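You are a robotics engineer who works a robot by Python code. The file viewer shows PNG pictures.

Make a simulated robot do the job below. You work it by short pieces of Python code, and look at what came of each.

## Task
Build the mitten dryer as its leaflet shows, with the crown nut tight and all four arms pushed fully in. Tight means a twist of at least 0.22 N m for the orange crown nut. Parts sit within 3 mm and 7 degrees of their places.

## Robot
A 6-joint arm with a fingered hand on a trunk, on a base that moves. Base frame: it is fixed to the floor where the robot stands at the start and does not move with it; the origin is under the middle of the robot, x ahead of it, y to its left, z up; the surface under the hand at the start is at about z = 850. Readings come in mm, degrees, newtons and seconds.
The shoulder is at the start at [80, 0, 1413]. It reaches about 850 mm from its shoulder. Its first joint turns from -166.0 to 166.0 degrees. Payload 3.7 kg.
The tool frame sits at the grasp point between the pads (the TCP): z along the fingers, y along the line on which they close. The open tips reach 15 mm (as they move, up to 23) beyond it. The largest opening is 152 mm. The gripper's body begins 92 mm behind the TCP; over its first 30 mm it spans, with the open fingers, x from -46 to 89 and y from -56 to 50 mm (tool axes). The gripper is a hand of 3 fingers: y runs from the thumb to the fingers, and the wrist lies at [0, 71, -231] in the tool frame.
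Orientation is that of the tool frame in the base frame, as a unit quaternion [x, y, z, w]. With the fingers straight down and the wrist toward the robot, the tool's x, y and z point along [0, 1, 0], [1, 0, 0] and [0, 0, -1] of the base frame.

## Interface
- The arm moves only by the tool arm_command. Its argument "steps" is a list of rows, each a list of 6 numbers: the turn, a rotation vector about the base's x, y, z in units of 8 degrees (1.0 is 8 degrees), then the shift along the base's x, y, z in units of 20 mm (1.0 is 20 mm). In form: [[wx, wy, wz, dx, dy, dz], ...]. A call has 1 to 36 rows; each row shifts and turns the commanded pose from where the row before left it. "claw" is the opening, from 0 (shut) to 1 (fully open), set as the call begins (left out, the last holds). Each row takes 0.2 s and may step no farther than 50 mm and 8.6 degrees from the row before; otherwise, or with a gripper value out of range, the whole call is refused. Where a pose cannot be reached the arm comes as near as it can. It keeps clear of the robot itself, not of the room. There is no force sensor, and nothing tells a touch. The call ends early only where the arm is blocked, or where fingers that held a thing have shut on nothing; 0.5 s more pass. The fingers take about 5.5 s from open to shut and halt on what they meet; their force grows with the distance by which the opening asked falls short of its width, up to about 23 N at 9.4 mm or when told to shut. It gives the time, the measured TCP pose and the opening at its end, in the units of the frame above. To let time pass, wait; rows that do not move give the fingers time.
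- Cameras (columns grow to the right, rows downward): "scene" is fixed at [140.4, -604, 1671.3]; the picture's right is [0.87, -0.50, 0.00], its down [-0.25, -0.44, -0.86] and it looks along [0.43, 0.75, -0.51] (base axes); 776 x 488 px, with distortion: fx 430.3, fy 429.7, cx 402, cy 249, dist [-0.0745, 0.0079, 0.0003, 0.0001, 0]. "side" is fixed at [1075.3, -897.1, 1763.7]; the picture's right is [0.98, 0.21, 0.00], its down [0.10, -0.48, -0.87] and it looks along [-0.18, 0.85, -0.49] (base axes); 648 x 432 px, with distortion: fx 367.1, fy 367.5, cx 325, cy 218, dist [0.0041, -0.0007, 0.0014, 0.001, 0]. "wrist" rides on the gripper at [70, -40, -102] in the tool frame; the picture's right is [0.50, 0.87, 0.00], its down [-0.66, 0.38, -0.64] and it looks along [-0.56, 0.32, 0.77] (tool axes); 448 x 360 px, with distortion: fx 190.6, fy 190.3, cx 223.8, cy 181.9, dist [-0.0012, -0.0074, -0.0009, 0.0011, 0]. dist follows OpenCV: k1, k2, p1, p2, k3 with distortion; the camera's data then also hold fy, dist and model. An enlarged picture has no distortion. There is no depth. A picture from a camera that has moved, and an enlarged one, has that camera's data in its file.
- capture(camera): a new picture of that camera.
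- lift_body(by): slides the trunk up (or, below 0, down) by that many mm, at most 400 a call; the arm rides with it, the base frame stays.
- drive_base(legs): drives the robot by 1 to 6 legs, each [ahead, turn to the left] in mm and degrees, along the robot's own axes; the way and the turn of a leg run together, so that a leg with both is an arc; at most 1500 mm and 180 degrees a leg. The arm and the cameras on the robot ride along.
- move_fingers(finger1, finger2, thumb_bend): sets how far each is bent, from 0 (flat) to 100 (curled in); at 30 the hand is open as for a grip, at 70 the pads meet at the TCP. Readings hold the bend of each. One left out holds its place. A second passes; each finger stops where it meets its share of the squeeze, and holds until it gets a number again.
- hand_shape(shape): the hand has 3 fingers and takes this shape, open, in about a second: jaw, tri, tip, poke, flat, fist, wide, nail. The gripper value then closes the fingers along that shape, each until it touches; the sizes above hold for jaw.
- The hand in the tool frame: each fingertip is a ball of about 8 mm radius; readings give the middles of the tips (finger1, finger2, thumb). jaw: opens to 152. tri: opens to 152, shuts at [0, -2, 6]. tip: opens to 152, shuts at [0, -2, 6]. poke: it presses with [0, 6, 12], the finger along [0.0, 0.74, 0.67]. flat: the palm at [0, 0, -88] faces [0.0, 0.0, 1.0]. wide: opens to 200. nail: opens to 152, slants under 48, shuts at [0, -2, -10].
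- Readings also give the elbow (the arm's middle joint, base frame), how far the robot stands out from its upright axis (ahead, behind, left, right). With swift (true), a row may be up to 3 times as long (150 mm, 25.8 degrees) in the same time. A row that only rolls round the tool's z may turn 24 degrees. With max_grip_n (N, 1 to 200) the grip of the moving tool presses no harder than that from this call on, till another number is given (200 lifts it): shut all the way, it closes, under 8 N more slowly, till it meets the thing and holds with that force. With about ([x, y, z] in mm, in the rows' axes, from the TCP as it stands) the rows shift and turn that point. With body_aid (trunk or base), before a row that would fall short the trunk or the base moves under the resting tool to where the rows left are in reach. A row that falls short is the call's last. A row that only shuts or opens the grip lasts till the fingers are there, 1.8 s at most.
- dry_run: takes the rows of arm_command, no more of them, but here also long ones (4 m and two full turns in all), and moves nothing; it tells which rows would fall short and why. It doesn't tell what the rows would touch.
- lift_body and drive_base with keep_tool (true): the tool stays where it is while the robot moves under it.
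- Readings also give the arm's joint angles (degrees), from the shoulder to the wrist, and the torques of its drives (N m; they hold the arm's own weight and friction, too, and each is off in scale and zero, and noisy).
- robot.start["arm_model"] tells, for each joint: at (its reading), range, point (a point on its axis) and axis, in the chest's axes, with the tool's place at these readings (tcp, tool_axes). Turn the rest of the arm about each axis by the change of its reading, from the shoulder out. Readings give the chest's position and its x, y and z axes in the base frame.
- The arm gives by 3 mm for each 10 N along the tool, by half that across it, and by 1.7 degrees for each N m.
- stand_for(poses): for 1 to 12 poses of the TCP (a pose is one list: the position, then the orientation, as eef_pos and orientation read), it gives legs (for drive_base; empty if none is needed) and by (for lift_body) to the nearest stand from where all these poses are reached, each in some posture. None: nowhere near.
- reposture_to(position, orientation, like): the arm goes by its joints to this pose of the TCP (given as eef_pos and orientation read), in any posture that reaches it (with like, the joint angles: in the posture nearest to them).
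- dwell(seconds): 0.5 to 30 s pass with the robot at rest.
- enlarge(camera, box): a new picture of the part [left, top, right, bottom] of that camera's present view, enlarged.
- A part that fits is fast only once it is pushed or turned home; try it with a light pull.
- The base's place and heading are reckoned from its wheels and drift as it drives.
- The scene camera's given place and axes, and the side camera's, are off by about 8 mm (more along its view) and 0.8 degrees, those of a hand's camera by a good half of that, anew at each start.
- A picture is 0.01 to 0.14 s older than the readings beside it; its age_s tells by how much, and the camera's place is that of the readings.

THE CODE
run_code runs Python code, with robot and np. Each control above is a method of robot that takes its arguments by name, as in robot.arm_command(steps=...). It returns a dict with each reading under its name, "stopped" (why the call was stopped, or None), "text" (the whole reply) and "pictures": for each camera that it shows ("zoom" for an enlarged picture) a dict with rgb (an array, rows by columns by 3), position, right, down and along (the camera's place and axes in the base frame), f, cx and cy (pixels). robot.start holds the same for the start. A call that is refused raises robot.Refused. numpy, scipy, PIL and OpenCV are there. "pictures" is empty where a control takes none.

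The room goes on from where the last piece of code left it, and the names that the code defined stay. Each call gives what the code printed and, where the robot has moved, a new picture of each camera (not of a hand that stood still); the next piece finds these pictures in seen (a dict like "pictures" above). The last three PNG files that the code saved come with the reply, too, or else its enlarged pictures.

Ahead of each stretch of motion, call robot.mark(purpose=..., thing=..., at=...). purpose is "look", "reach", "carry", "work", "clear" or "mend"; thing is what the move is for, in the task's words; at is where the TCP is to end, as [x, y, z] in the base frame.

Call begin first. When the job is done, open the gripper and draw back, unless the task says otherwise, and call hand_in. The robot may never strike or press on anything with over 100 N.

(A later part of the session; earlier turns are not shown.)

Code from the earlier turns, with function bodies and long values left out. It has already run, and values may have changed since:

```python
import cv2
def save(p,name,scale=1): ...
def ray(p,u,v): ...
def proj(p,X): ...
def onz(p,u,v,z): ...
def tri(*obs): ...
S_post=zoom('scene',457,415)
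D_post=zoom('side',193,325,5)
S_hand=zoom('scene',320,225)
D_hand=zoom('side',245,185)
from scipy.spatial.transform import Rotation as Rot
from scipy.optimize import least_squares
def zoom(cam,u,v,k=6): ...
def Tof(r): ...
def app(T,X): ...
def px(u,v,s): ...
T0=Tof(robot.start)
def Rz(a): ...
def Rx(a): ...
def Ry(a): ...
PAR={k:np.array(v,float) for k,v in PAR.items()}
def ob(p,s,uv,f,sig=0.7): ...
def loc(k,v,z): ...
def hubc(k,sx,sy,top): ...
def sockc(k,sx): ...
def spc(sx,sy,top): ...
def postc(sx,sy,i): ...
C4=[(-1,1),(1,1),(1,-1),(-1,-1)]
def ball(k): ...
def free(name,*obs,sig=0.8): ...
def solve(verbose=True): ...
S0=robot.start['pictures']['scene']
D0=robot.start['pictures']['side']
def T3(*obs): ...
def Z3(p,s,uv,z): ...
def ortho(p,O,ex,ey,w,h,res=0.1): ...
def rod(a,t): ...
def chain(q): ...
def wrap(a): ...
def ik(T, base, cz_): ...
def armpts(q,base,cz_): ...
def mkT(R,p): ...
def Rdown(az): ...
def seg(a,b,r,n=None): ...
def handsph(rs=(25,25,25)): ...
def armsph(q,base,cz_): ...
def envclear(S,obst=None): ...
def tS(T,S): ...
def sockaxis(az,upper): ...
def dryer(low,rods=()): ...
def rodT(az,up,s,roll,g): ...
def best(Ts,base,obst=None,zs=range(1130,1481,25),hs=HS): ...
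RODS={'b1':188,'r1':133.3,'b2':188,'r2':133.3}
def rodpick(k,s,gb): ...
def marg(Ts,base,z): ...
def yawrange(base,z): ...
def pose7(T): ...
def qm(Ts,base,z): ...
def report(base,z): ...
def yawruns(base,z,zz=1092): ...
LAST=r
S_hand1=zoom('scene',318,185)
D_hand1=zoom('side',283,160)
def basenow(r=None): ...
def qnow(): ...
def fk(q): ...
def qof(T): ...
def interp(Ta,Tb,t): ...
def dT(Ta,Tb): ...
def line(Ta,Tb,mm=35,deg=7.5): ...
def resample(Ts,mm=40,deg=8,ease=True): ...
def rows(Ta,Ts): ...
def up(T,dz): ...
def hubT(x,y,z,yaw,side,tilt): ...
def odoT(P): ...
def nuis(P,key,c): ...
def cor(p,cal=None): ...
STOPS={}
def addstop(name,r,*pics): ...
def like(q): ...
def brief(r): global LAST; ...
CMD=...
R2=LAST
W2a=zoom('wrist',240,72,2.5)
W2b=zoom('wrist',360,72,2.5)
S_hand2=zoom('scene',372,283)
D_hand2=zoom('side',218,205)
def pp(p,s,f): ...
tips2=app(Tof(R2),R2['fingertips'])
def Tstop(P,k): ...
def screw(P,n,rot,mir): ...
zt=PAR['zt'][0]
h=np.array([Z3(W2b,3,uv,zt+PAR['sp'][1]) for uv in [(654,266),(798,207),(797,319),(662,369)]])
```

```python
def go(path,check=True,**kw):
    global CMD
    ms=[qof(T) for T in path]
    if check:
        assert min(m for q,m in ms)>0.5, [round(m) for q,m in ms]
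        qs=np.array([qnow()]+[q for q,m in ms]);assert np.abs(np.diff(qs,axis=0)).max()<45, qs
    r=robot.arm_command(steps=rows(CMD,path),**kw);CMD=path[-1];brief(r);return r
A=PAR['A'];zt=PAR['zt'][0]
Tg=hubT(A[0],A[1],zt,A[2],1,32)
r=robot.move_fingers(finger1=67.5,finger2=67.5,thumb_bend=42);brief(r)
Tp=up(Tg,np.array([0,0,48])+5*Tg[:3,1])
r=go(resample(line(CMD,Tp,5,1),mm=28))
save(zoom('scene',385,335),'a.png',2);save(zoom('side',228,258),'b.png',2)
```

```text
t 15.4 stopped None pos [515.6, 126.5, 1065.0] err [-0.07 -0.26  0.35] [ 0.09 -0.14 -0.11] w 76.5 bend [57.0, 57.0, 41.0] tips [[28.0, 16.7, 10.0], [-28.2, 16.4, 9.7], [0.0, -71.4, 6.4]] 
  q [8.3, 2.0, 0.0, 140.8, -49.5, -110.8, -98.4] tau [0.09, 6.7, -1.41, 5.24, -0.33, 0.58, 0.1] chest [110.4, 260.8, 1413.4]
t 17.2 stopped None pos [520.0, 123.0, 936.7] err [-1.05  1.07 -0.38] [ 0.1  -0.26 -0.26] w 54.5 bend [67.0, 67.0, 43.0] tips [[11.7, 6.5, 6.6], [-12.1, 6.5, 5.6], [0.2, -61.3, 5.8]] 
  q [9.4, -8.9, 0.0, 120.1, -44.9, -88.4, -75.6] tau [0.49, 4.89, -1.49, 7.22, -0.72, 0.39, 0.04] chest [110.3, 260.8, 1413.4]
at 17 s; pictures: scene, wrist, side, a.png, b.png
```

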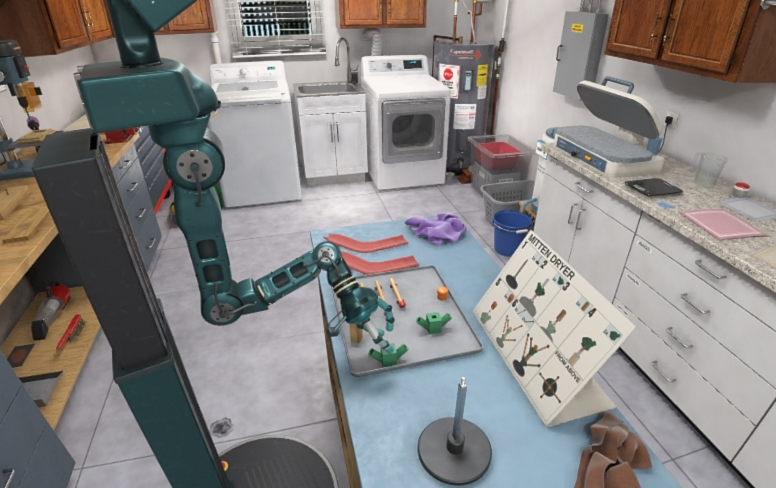

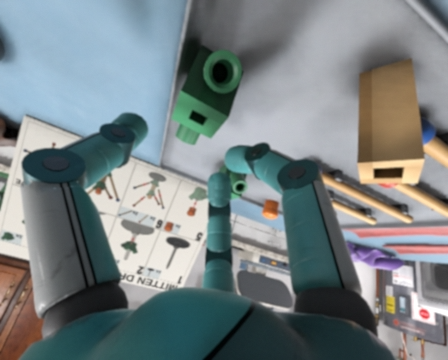

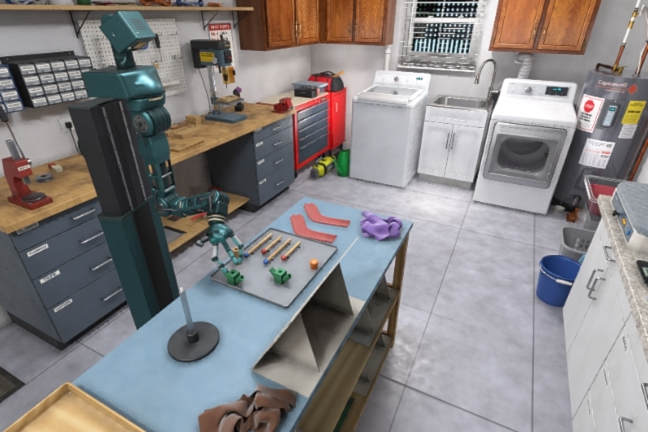

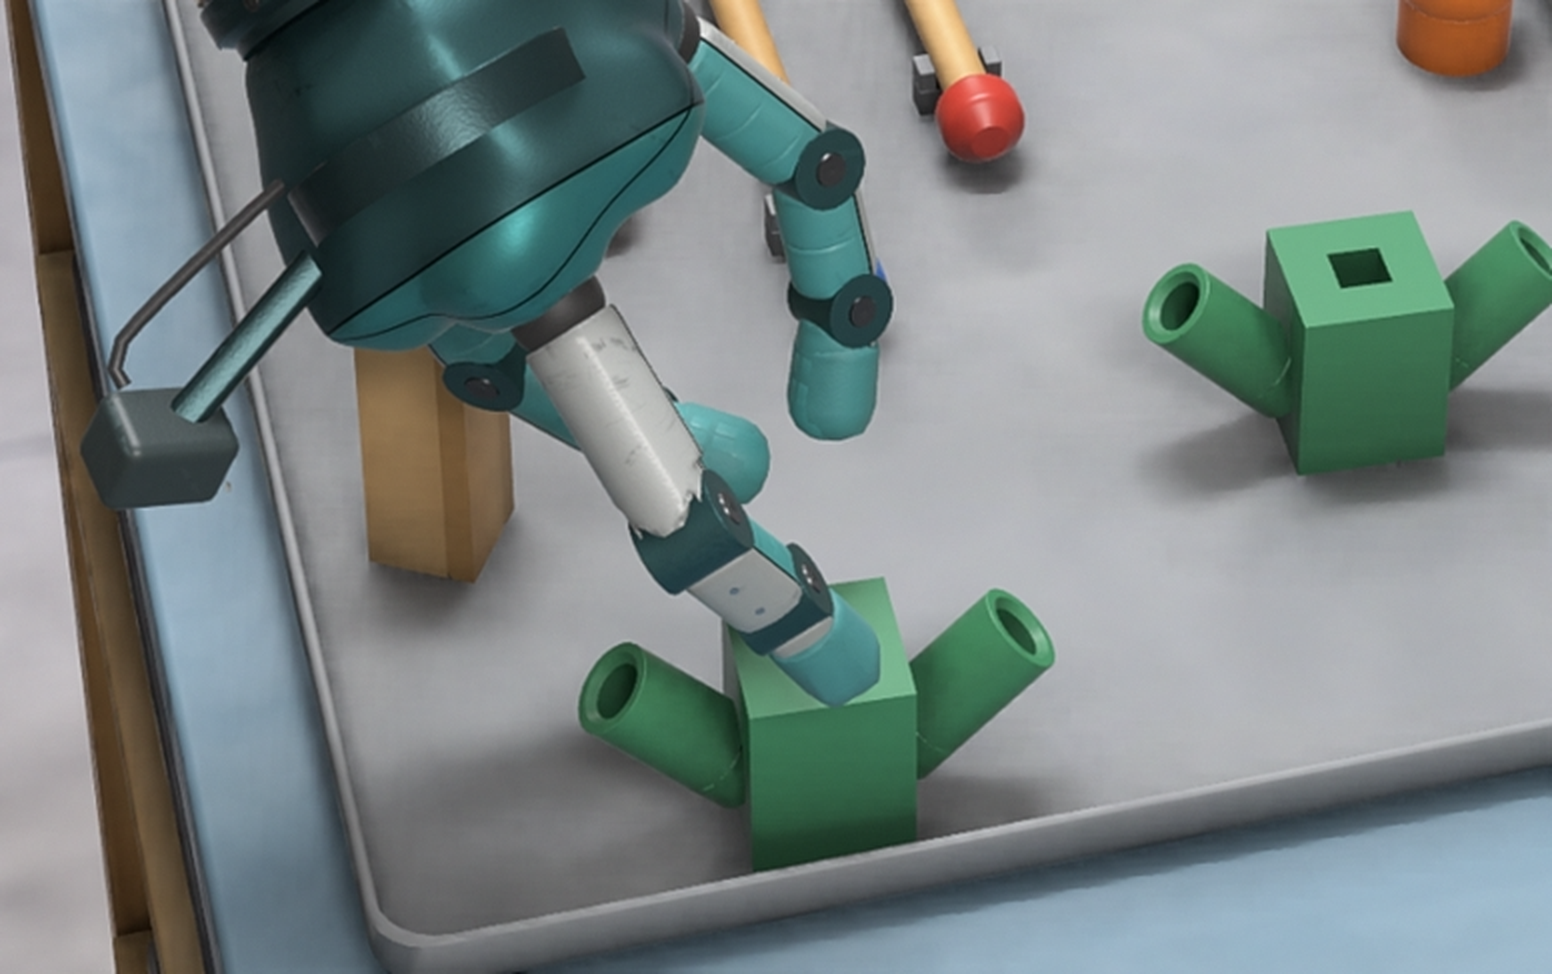

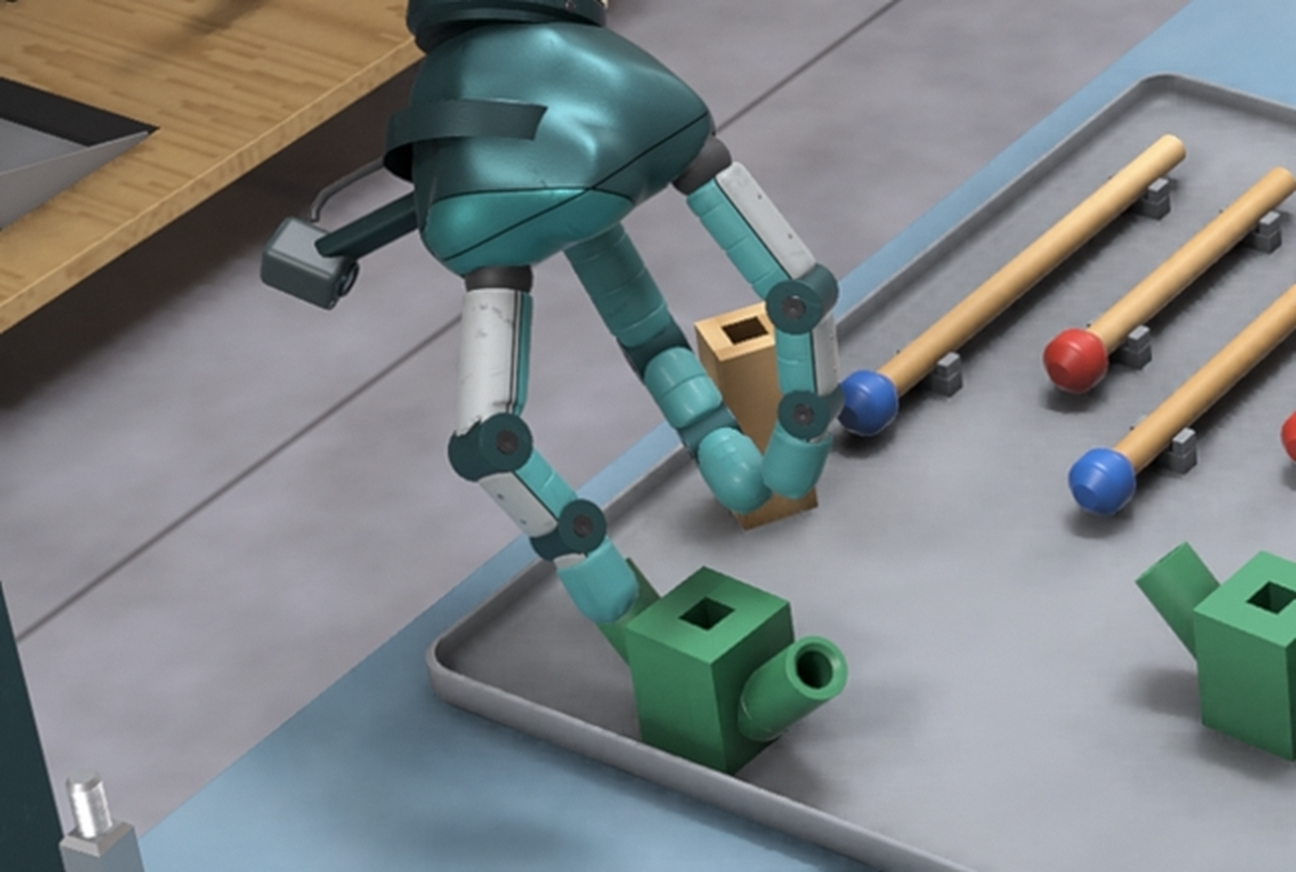

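```python
R3=LAST;W3a=zoom('wrist',210,95,3);W3b=zoom('wrist',380,125,2.5);addstop('fs3',R3,W3a,W3b)
def hubT(x,y,z,yaw,side,tilt):
    R=Rz(yaw)@Ry(-tilt)@Rdown(90*side);return mkT(R,np.array([x,y,z+29])-R@[0,-20,6])
Tg=hubT(A[0],A[1],zt,A[2],1,32)
r=go(line(CMD,up(Tg,np.array([0,0,6])+4*Tg[:3,1]),15)+[up(Tg,np.array([0,0,1])+2*Tg[:3,1]),Tg])
r=robot.move_fingers(thumb_bend=62);brief(r)
save(W3a,'a.png',3);save(W3b,'b.png',3);save(zoom('side',228,268),'c.png',2)
```

```text
t 18.7 stopped None pos [521.0, 115.6, 887.1] err [ 0.36 -0.14 -0.44] [ 0.1  -0.26 -0.26] w 54.5 bend [67.0, 67.0, 43.0] tips [[11.7, 6.5, 6.6], [-12.1, 6.5, 5.6], [0.2, -61.3, 5.8]] 
  q [10.9, -9.8, 0.0, 110.1, -45.1, -79.7, -68.9] tau [0.42, 4.42, -0.75, 7.99, -0.74, 0.33, 0.05] chest [110.4, 260.7, 1413.4]
t 19.9 stopped None pos [520.2, 116.1, 889.3] err [-0.44  0.36  1.76] [-0.15 -0.22 -0.21] w 34.0 bend [66.0, 66.0, 57.0] tips [[12.8, 6.8, 8.4], [-12.9, 8.2, 8.2], [-0.7, -39.5, 9.5]] 
  q [10.6, -9.8, 0.0, 110.3, -45.4, -79.9, -68.8] tau [0.88, 3.52, -0.67, 7.3, -0.32, 0.17, 0.06] chest [110.7, 260.9, 1412.3]
at 20 s; pictures: scene, wrist, side, a.png, b.png, c.png
```

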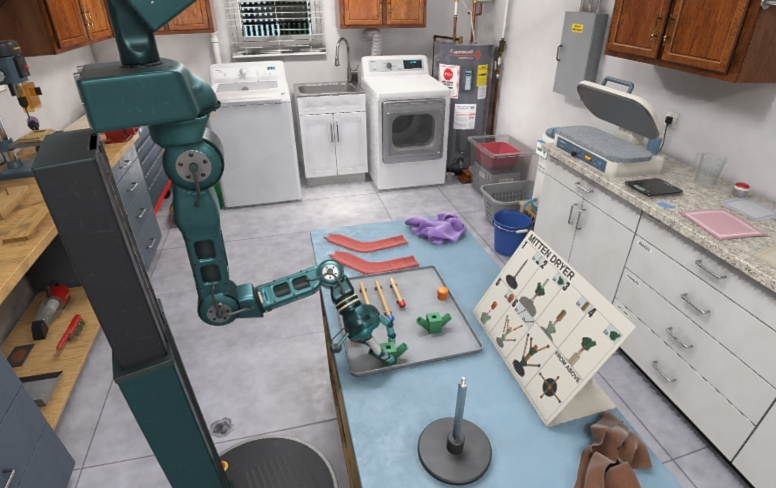

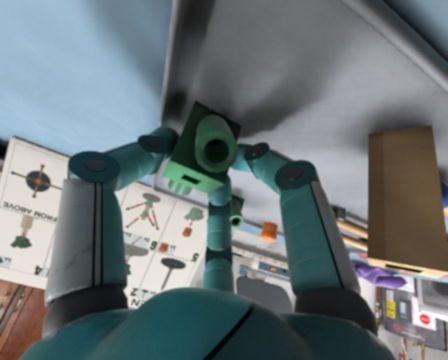

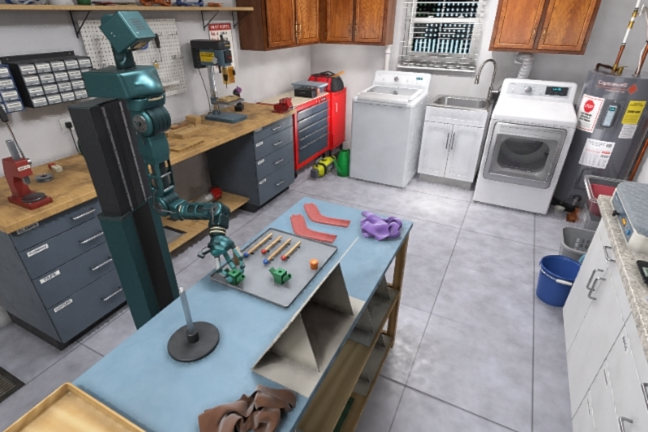

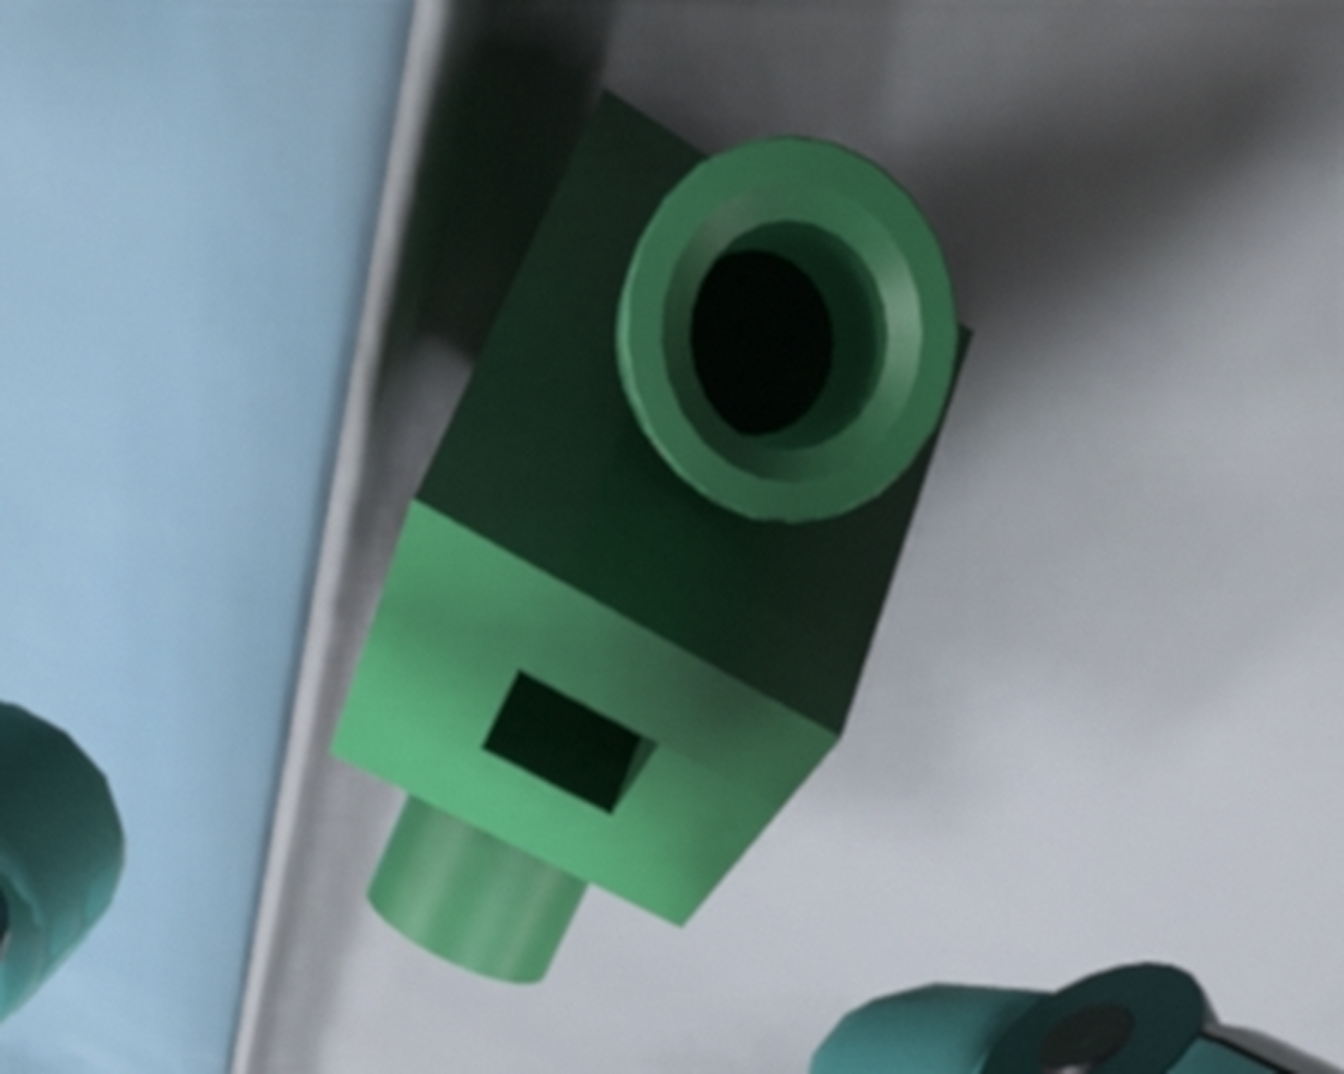

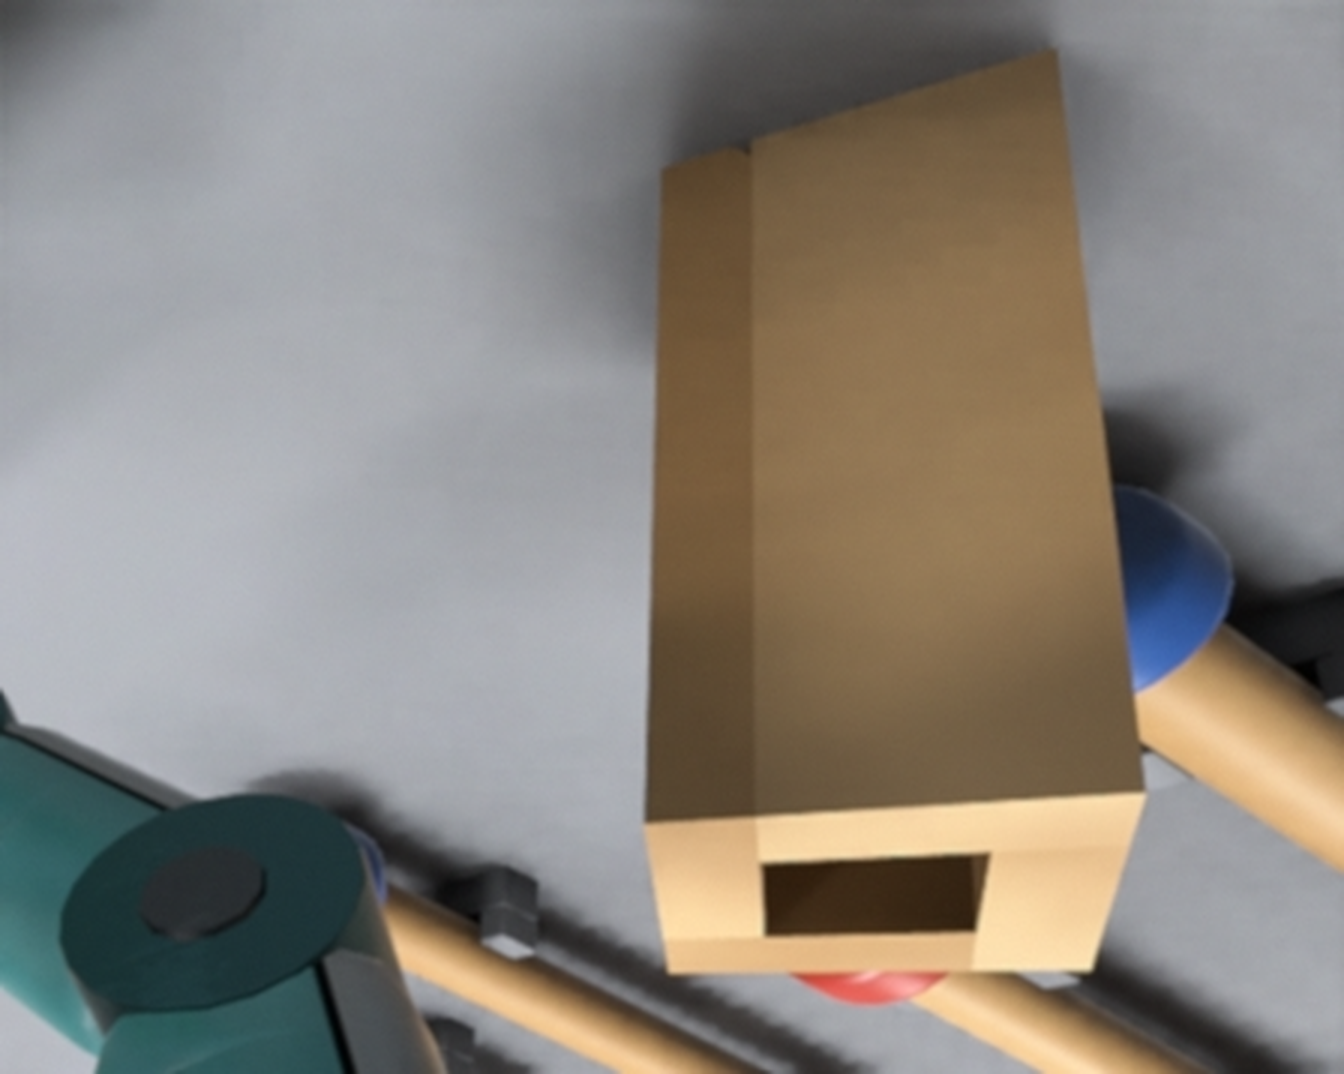

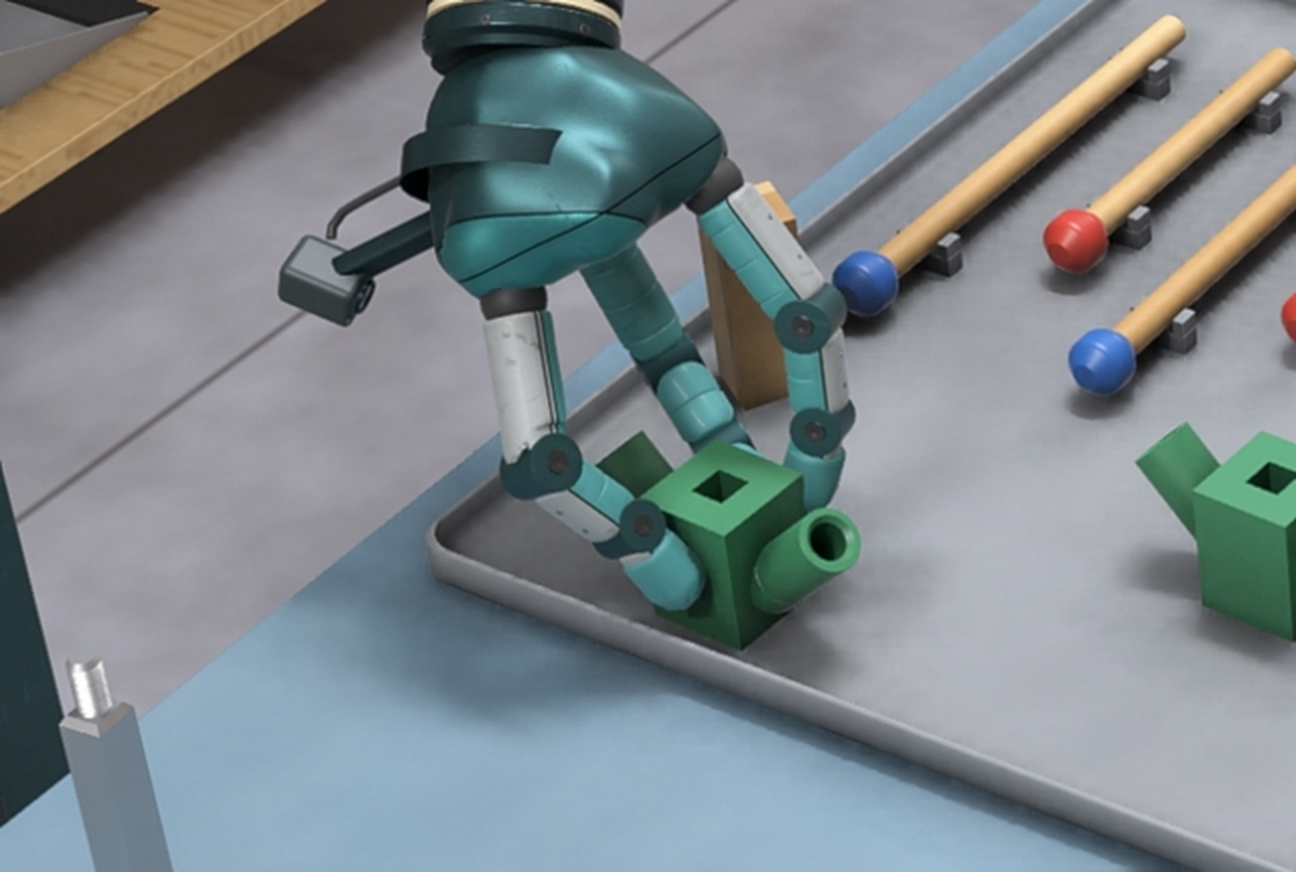

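```python
for c,t,uv in [((-1,-1),1,(414,498)),((-1,1),1,(841,738)),((1,1),1,(683,928)),((1,-1),1,(329,753)),((-1,-1),0,(605,88)),((-1,1),0,(974,331))]: ob(W3a,3,uv,hubc('A',*c,t))
ob(W3a,3,(792,333),sockc('A',-1),1)
for c,t,uv in [((-1,1),1,(1145,792)),((1,1),1,(1092,970)),((1,-1),1,(668,974)),((-1,-1),1,(645,822)),((-1,1),0,(1057,48)),((-1,-1),0,(662,170))]: ob(W3b,3,uv,spc(*c,t))
solve();print(PAR['fs3'])
from scipy.ndimage import map_coordinates,gaussian_filter
# models: function(cam position in part frame) -> sample points, tangents
def box_edges(w,z0,z1,c,n=14,hole=None,bottom=True,top=True):
    P=[];Tn=[];h=w/2;ts=np.linspace(.12,.88,n)
    def add(a,b):
        a=np.array(a,float);b=np.array(b,float)
        for t in ts: P.append(a+(b-a)*t);Tn.append((b-a)/np.linalg.norm(b-a))
    vx=lambda s:s*c[0]>h;vy=lambda s:s*c[1]>h;vt=c[2]>z1;vb=c[2]<z0
    for s in (1,-1):
        if top and (vt or vx(s)): add([s*h,-h,z1],[s*h,h,z1])
        if top and (vt or vy(s)): add([-h,s*h,z1],[h,s*h,z1])
        if bottom and (vb or vx(s)): add([s*h,-h,z0],[s*h,h,z0])
        if bottom and (vb or vy(s)): add([-h,s*h,z0],[h,s*h,z0])
        for u in (1,-1):
            if vx(s) or vy(u): add([s*h,u*h,z0],[s*h,u*h,z1])
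        if hole and vt:
            g=hole/2;ts0=ts;ts=np.linspace(.2,.8,5);add([s*g,-g,z1],[s*g,g,z1]);add([-g,s*g,z1],[g,s*g,z1]);ts=ts0
    return P,Tn
def cyl_edges(a,b,r,c,n=10):
    a=np.array(a,float);b=np.array(b,float);u=(b-a)/np.linalg.norm(b-a);v=(c-a)-u*((c-a)@u);d=np.linalg.norm(v);P=[];Tn=[]
    if d<r*1.5: return P,Tn
    v/=d;w=np.cross(u,v);k=r/d
    for s in (1,-1):
        for t in np.linspace(0,1,n): P.append(a+(b-a)*t+r*(k*v+s*np.sqrt(1-k*k)*w));Tn.append(u)
    return P,Tn
def circ_edges(m,u,r,n=24,sel=None):
    u=np.array(u,float);e=np.cross(u,[0.1,1,0.05]);e/=np.linalg.norm(e);f=np.cross(u,e);P=[];Tn=[]
    for t in np.linspace(0,2*np.pi,n,endpoint=False):
        d=np.cos(t)*e+np.sin(t)*f
        if sel is None or sel(d): P.append(m+r*d);Tn.append(np.cross(u,d))
    return P,Tn
def join(*L): return np.array(sum([list(l[0]) for l in L],[])),np.array(sum([list(l[1]) for l in L],[]))
HW,HH=PAR['hub'];SR,SZ=PAR['sock']
def m_hub(c):
    L=[box_edges(HW,0,HH,c,hole=12.45)]
    for s in (1,-1):
        m=np.array([s*SR,0,SZ]);u=np.array([s,0,1])/2**.5
        L.append(cyl_edges(m-20*u,m-2*u,10.5,c,6))
        if (c-m)@u>0.3*np.linalg.norm(c-m): L.append(circ_edges(m-0.5*u,u,10.4))
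    return join(*L)
def m_sp(c): return join(box_edges(PAR['sp'][0],0,PAR['sp'][1],c,hole=12.5))
def isgreen(c): return (c[...,1]>c[...,0]*1.15)&(c[...,1]>c[...,2]*1.13)
def iswood(c): return (c[...,0]>c[...,2]*1.25)&(c[...,0]>=c[...,1]*.98)&(c[...,1]>c[...,2]*1.1)
def find_edges(p,q,X,Tn,rng,col):
    if '_f' not in p: p['_f']=gaussian_filter(p['rgb'].astype(float),(.7,.7,0))
    uv=proj(q,X);t=proj(q,X+Tn*.2)-uv;t/=np.linalg.norm(t,axis=1)[:,None]+1e-9;n=np.c_[-t[:,1],t[:,0]]
    s=np.arange(-rng-3,rng+3.01,.25);prof=0
    for o in (-1.5,0,1.5):
        G=uv[:,None]+s[None,:,None]*n[:,None]+o*t[:,None]
        prof=prof+np.stack([map_coordinates(p['_f'][...,k],[G[...,1],G[...,0]],order=1,mode='nearest') for k in range(3)],-1)/3
    g=np.linalg.norm(prof[:,14:-10]-prof[:,10:-14],axis=2);ss=s[12:-12]
    pk=np.zeros_like(g,bool);pk[:,1:-1]=(g[:,1:-1]>=g[:,:-2])&(g[:,1:-1]>g[:,2:])&(g[:,1:-1]>3)
    if col: pk&=col(prof[:,:-24])|col(prof[:,24:])
    sc=pk*np.sqrt(g)*np.exp(-.5*(ss/rng*1.3)**2);i=sc.argmax(1);H,W=p['rgb'].shape[:2]
    ok=(sc.max(1)>0)&(uv[:,0]>3)&(uv[:,0]<W-4)&(uv[:,1]>3)&(uv[:,1]<H-4)
    return ok,uv+ss[i][:,None]*n,n
def fit(model,T,pics,col=None,rngs=(14,9,6,4,2.5,2),dof=(1,1,1,1,1,1),piv=(0,0,0),quiet=False):
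    T=T.copy();qs=[cor(p) for p in pics];dof=np.array(dof,bool)
    for rng in rngs:
        data=[]
        for p,q in zip(pics,qs):
            Pm,Tm=model(app(np.linalg.inv(T),q['position']));X=app(T,Pm)
            sc=q['f']/((X.mean(0)-q['position'])@q['along']);k=max(1,sc/2.5)
            ok,e,n=find_edges(p,q,X,Tm@T[:3,:3].T,rng*(k if rng>3 else k**.5),col);data.append((q,X[ok],e[ok],n[ok],k**.5,len(ok)))
        c=app(T,piv)
        def mv(x):
            y=np.zeros(6);y[dof]=x;R=Rot.from_rotvec(T[:3,:3]@np.radians(y[3:])).as_matrix();return mkT(R,T[:3,:3]@y[:3]+c-R@c)
        def res(x,sep=False):
            M=mv(x);l=[((proj(q,app(M,X))-e)*n).sum(1)/k if len(X) else np.zeros(0) for q,X,e,n,k,_ in data]
            return l if sep else np.concatenate(l+[x*0.02])
        s=least_squares(res,np.zeros(dof.sum()),loss='cauchy',f_scale=max(.4,rng/5));rr=res(s.x,True);T=mv(s.x)@T
    if not quiet: print('fit',[(p['cam'],int((np.abs(r)<.8).sum()),d[5],round(float(np.median(np.abs(r))),2) if len(r) else None) for p,r,d in zip(pics,rr,data)])
    return T
def overlay(pics,items,name='ov.png',size=520,pad=30):
    ims=[]
    for p in pics:
        q=cor(p);U=[proj(q,app(T,m(app(np.linalg.inv(T),q['position']))[0])) for m,T in items];al=np.vstack(U)
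        H,W=p['rgb'].shape[:2];al=np.clip(al,0,[W,H]);c=(al.min(0)+al.max(0))/2;h=(al.max(0)-al.min(0)).max()/2+pad;s=size/2/h
        M=np.array([[s,0,size/2-s*c[0]],[0,s,size/2-s*c[1]]]);im=cv2.warpAffine(p['rgb'],M,(size,size),flags=cv2.INTER_CUBIC)
        for u,colr in zip(U,[(255,0,255),(255,0,0),(255,255,0),(0,0,255)]*3):
            for x in u@M[:,:2].T+M[:,2]: cv2.circle(im,(int(x[0]*16),int(x[1]*16)),18,colr,-1,cv2.LINE_AA,4)
        ims.append(im)
    save(np.hstack(ims),name)
def look(cam,X,k=6):
    if cam=='wrist':
        p=robot.capture(camera='wrist')['pictures']['wrist'];p['cam']='wrist'
    else: p={'scene':S0,'side':D0}[cam]
    u,v=proj(cor(p),X)[0];return zoom(cam,float(u),float(v),k)
def desc(T): 
    R=T[:3,:3];return f"pos {T[:3,3]} yaw {np.degrees(np.arctan2(R[1,0],R[0,0])):.2f} lean(x,y) {np.degrees(R[:2,2])}"
A=PAR['A'];zt=PAR['zt'][0];TH=mkT(Rz(A[2]),[A[0],A[1],zt]);c=app(TH,[0,0,25])
pics=[look('scene',c),look('side',c),look('wrist',c,2.7)]
TH=fit(m_hub,TH@mkT(Rx(-4),[0,3,1]),pics,isgreen);print(desc(TH));overlay(pics,[(m_hub,TH)])
```

```text
scene [ -5.19  -2.04 -13.76  -0.48   0.38  -0.19] +- [1.79 1.14 1.81 0.05 0.09 0.05]
side [-6.48  7.28 -6.65 -0.22  0.15 -0.33] +- [2.6  1.67 2.48 0.06 0.09 0.06]
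wrist [ 5.07 -0.39 -4.93 -0.39 -0.27  0.04] +- [0.51 0.56 0.56 0.06 0.07 0.07]
zt [853.22] +- [0.71]
hub [35.82 45.61] +- [0.1  0.15]
sock [44.59 42.06] +- [0.19 0.23]
A [516.84  95.11 -18.48] +- [0.53 0.56 0.15]
B [687.79 140.33 -18.82] +- [0.56 0.53 0.22]
sp [25.99 69.67] +- [0.08 0.19]
SP [481.04 212.19  43.42] +- [0.45 0.5  0.18]
post [ 512.6  -200.57   -9.65] +- [0.8  0.86 0.75]
pd [  11.67  900.15 1056.76 1075.14] +- [0.13 0.86 0.79 0.82]
zb [866.99] +- [0.71]
b1 [500.19 254.83] +- [0.53 0.65]
r1 [562.92 294.66] +- [0.44 0.53]
b2 [596.62 228.47] +- [0.49 0.55]
r2 [659.46 268.33] +- [0.5  0.54]
odo [ 9.68 -0.35 -0.34] +- [0.63 0.85 0.08]
rms 0.5581277416414112 [(46, array([ 0.4, -2.2]))]
[ 0.48  0.69 -0.04  0.07  0.03 -0.03]
fit [('scene', 74, 218, 0.72), ('side', 143, 194, 0.27), ('wrist', 144, 194, 0.35)]
pos [518.38 100.5  852.54] yaw -18.21 lean(x,y) [ 0.21 -0.24]
at 20 s; pictures: ov.png
```

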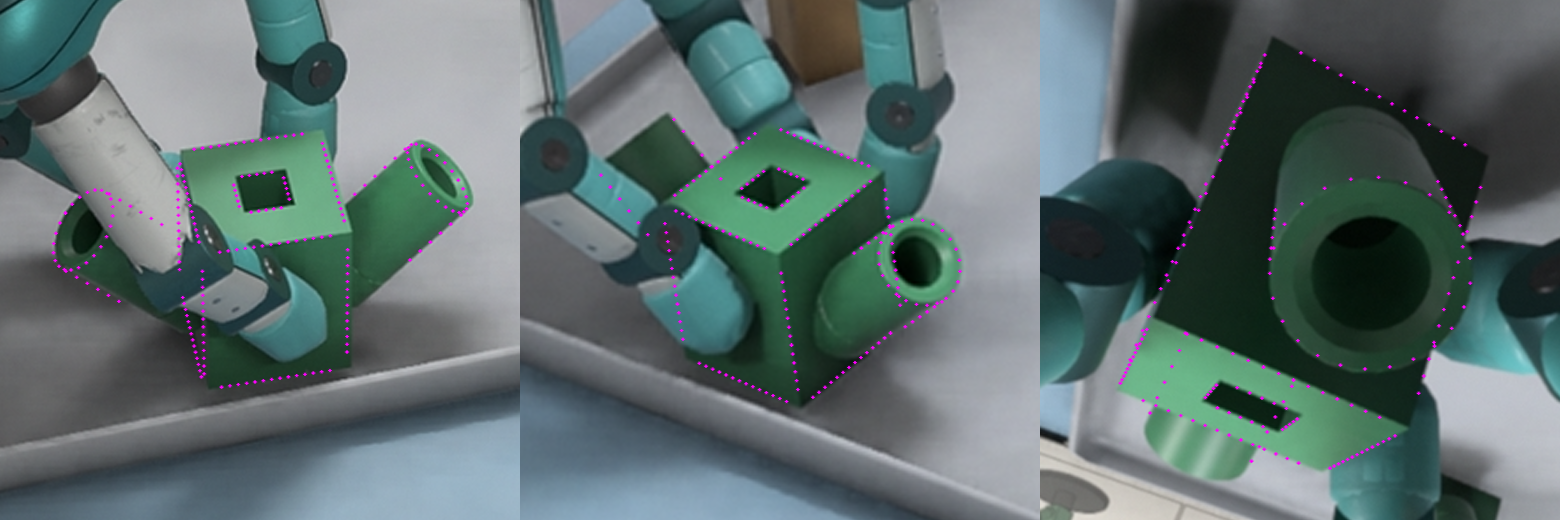

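```python
PD=PAR['pd'].copy();PD[0]=11.8
def m_post(c): return join(box_edges(PD[0],0,PD[2]-PD[1],c,n=24),cyl_edges([0,0,PD[2]-PD[1]+7],[0,0,PD[3]-PD[1]-3],4,c,5))
TP=mkT(Rz(PAR['post'][2]),[*PAR['post'][:2],PD[1]])
print(desc(fit(m_post,TP,[S_post,D_post],rngs=(3,2,2))))
TP=fit(m_post,TP,[S_post,D_post],rngs=(3,2,2),dof=(1,1,1,0,0,1));print(desc(TP))
G=np.linalg.inv(Tof(LAST))@TH;print(G)
def bez(Ta,Tb,ctrl,t0=0.1,t1=0.9,n=80):
    from math import comb
    P=[Ta[:3,3]]+[np.array(c,float) for c in ctrl]+[Tb[:3,3]];k=len(P)-1;out=[]
    for t in np.linspace(0,1,n):
        s=np.clip((t-t0)/(t1-t0),0,1);s=s*s*(3-2*s);T=interp(Ta,Tb,s);T[:3,3]=sum(comb(k,i)*t**i*(1-t)**(k-i)*P[i] for i in range(k+1));out.append(T)
    return out
HST=PD[3]-PD[1]
Tt=up(TP,HST+10)@np.linalg.inv(G)
path=resample(bez(CMD,Tt,[CMD[:3,3]+[0,0,130],Tt[:3,3]+[0,120,60]]),mm=36)
for T in path: print((T@G)[:3,3],round(qof(T)[1]))
d=robot.dry_run(steps=rows(CMD,path));print(d['text'])
robot.mark(purpose='carry',thing='lower green hub',at=[float(x) for x in (TP@np.linalg.inv(G))[:3,3]])
r=go(path)
TH=CMD@G;c=app(TH,[0,0,5])
pics=[look('scene',c),look('side',c),look('wrist',app(TH,[0,0,15]),2.2)]
print('pred',desc(TH))
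THw=fit(m_hub,TH,pics[2:],isgreen);print(desc(THw))
TH=fit(m_hub,THw,pics[:2],isgreen);print(desc(TH));overlay(pics,[(m_hub,TH),(m_post,TP)])
```

```text
fit [('scene', 190, 226, 0.2), ('side', 145, 226, 0.45)]
pos [ 512.12 -200.43  900.47] yaw -9.31 lean(x,y) [ 0.1  -0.07]
fit [('scene', 188, 226, 0.3), ('side', 160, 226, 0.38)]
pos [ 512.33 -200.48  900.36] yaw -9.37 lean(x,y) [0. 0.]
[[ -0.84   0.01  -0.54  16.83]
 [  0.01   1.    -0.   -15.31]
 [  0.54  -0.01  -0.84  32.87]
 [  0.     0.     0.     1.  ]]
[518.7   99.53 864.85] 33
[518.48  94.95 890.91] 29
[518.01  83.43 924.25] 23
[517.47  67.21 955.6 ] 18
[516.88  47.31 984.77] 15
[ 516.26   24.36 1011.63] 13
[ 515.62   -1.24 1035.96] 12
[ 514.97  -29.29 1057.43] 13
[ 514.33  -59.65 1075.45] 13
[ 513.7   -92.19 1089.09] 14
[ 513.11 -126.57 1096.93] 16
[ 512.6  -161.79 1097.02] 20
[ 512.37 -187.49 1090.89] 24
[ 512.33 -200.48 1085.36] 26
every row is in reach
fingertips at the last pose, as now bent (base frame): [[507.0, -177.0, 1108.0], [528.0, -180.0, 1122.0], [510.0, -225.0, 1115.0]]
t 23.1 stopped None pos [511.8, -184.1, 1124.4] err [0.23 0.56 2.34] [0.01 0.12 0.12] w 17.6 bend [67.0, 67.0, 62.0] tips [[11.4, 7.4, 6.4], [-11.5, 6.9, 5.3], [0.7, -23.0, 4.9]] 
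  q [60.4, 32.9, 0.0, 105.8, -6.2, -89.1, -130.2] tau [-0.2, 15.32, -0.83, 6.95, -0.02, 0.73, 0.08] chest [111.2, 260.4, 1412.3]
pred pos [ 512.33 -200.48 1085.36] yaw -9.37 lean(x,y) [-0.  0.]
fit [('wrist', 8, 166, 0.07)]
pos [ 474.66 -204.95 1097.54] yaw -2.39 lean(x,y) [11.5  10.09]
fit [('scene', 0, 194, None), ('side', 0, 194, None)]
pos [ 474.66 -204.95 1097.54] yaw -2.39 lean(x,y) [11.5  10.09]
at 23 s; pictures: scene, wrist, side, ov.png
```

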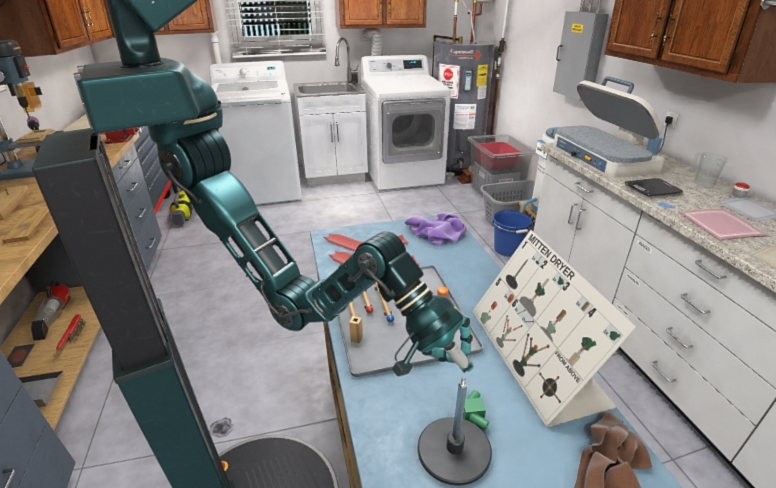

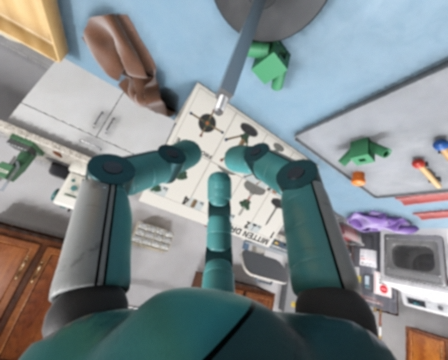

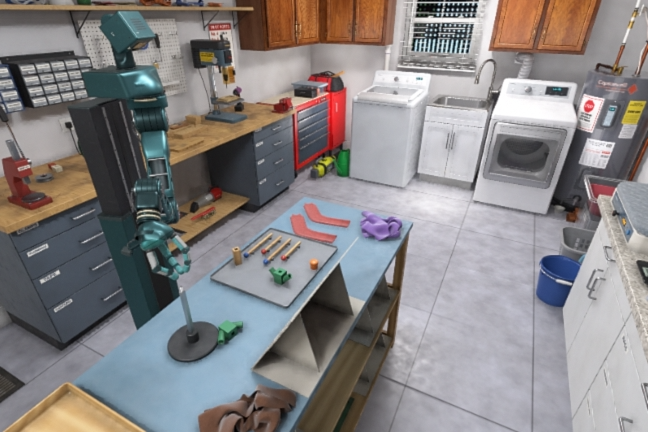

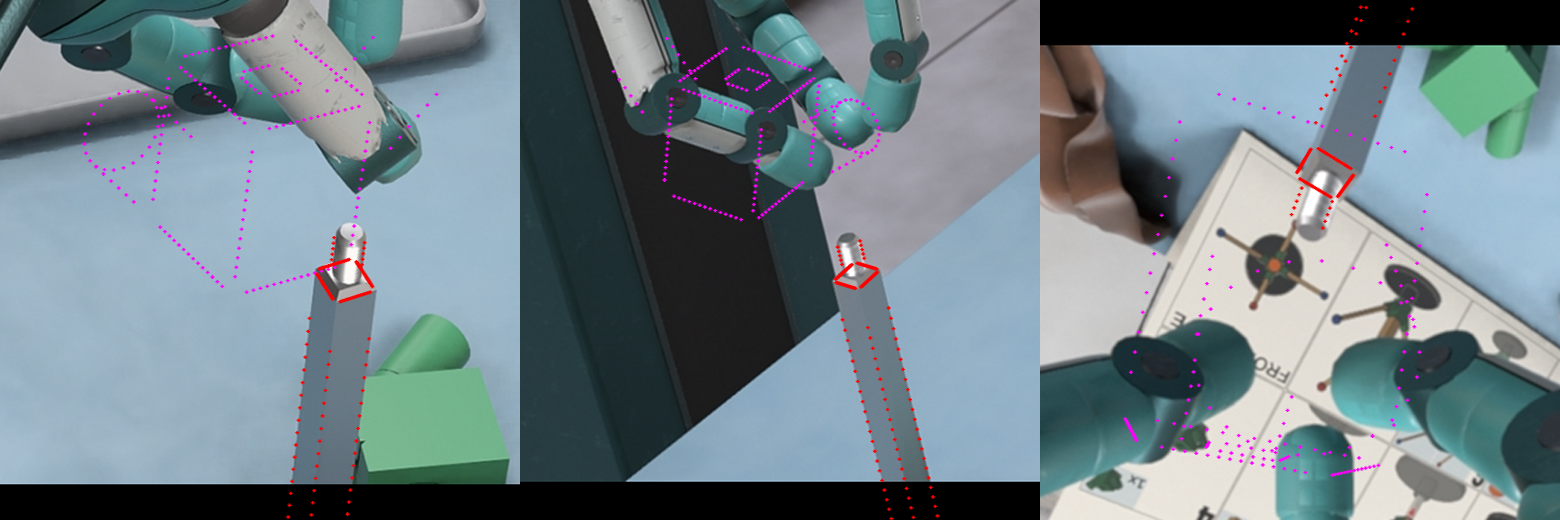

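```python
R4=LAST
X=T3((S0,1,(475,402)),(D0,1,(228,327)))[0];print(X)
S4=look('scene',X);D4=look('side',X);W4a=zoom('wrist',265,62,3.5);W4b=zoom('wrist',370,160,3);W4c=zoom('wrist',232,72,2.6);addstop('fs4',R4,W4a,W4b,W4c)
S4p=zoom('scene',457,415);D4p=zoom('side',193,325,5)
print(desc(fit(m_post,TP,[S4p,D4p],rngs=(3,2,2),dof=(1,1,1,0,0,1))))
def side_by_side(ps,name,h=620):
    save(np.hstack([cv2.resize(p['rgb'],(int(p['rgb'].shape[1]*h/p['rgb'].shape[0]),h),interpolation=cv2.INTER_CUBIC) for p in ps]),name)
side_by_side([S4,D4],'a.png');save(W4b,'b.png',3);save(W4c,'c.png',3)
print([(c,t,pp(W4b,3,hubc('B',*c,t))) for c in C4 for t in (1,0)])
print([(c,pp(W4c,3,postc(*c,2))) for c in C4],pp(W4c,3,postc(0,0,3)))
```

```text
[ 607.93 -145.78  886.32]
fit [('scene', 185, 226, 0.37), ('side', 164, 226, 0.26)]
pos [ 512.31 -200.48  900.37] yaw -9.37 lean(x,y) [0. 0.]
[((-1, 1), 1, array([704., 556.])), ((-1, 1), 0, array([704., 405.])), ((1, 1), 1, array([544., 587.])), ((1, 1), 0, array([549., 445.])), ((1, -1), 1, array([479., 525.])), ((1, -1), 0, array([486., 379.])), ((-1, -1), 1, array([640., 488.])), ((-1, -1), 0, array([643., 334.]))]
[((-1, 1), array([671., 717.])), ((1, 1), array([623., 781.])), ((1, -1), array([530., 726.])), ((-1, -1), array([573., 656.]))] [550. 855.]
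at 23 s; pictures: a.png, b.png, c.png
```

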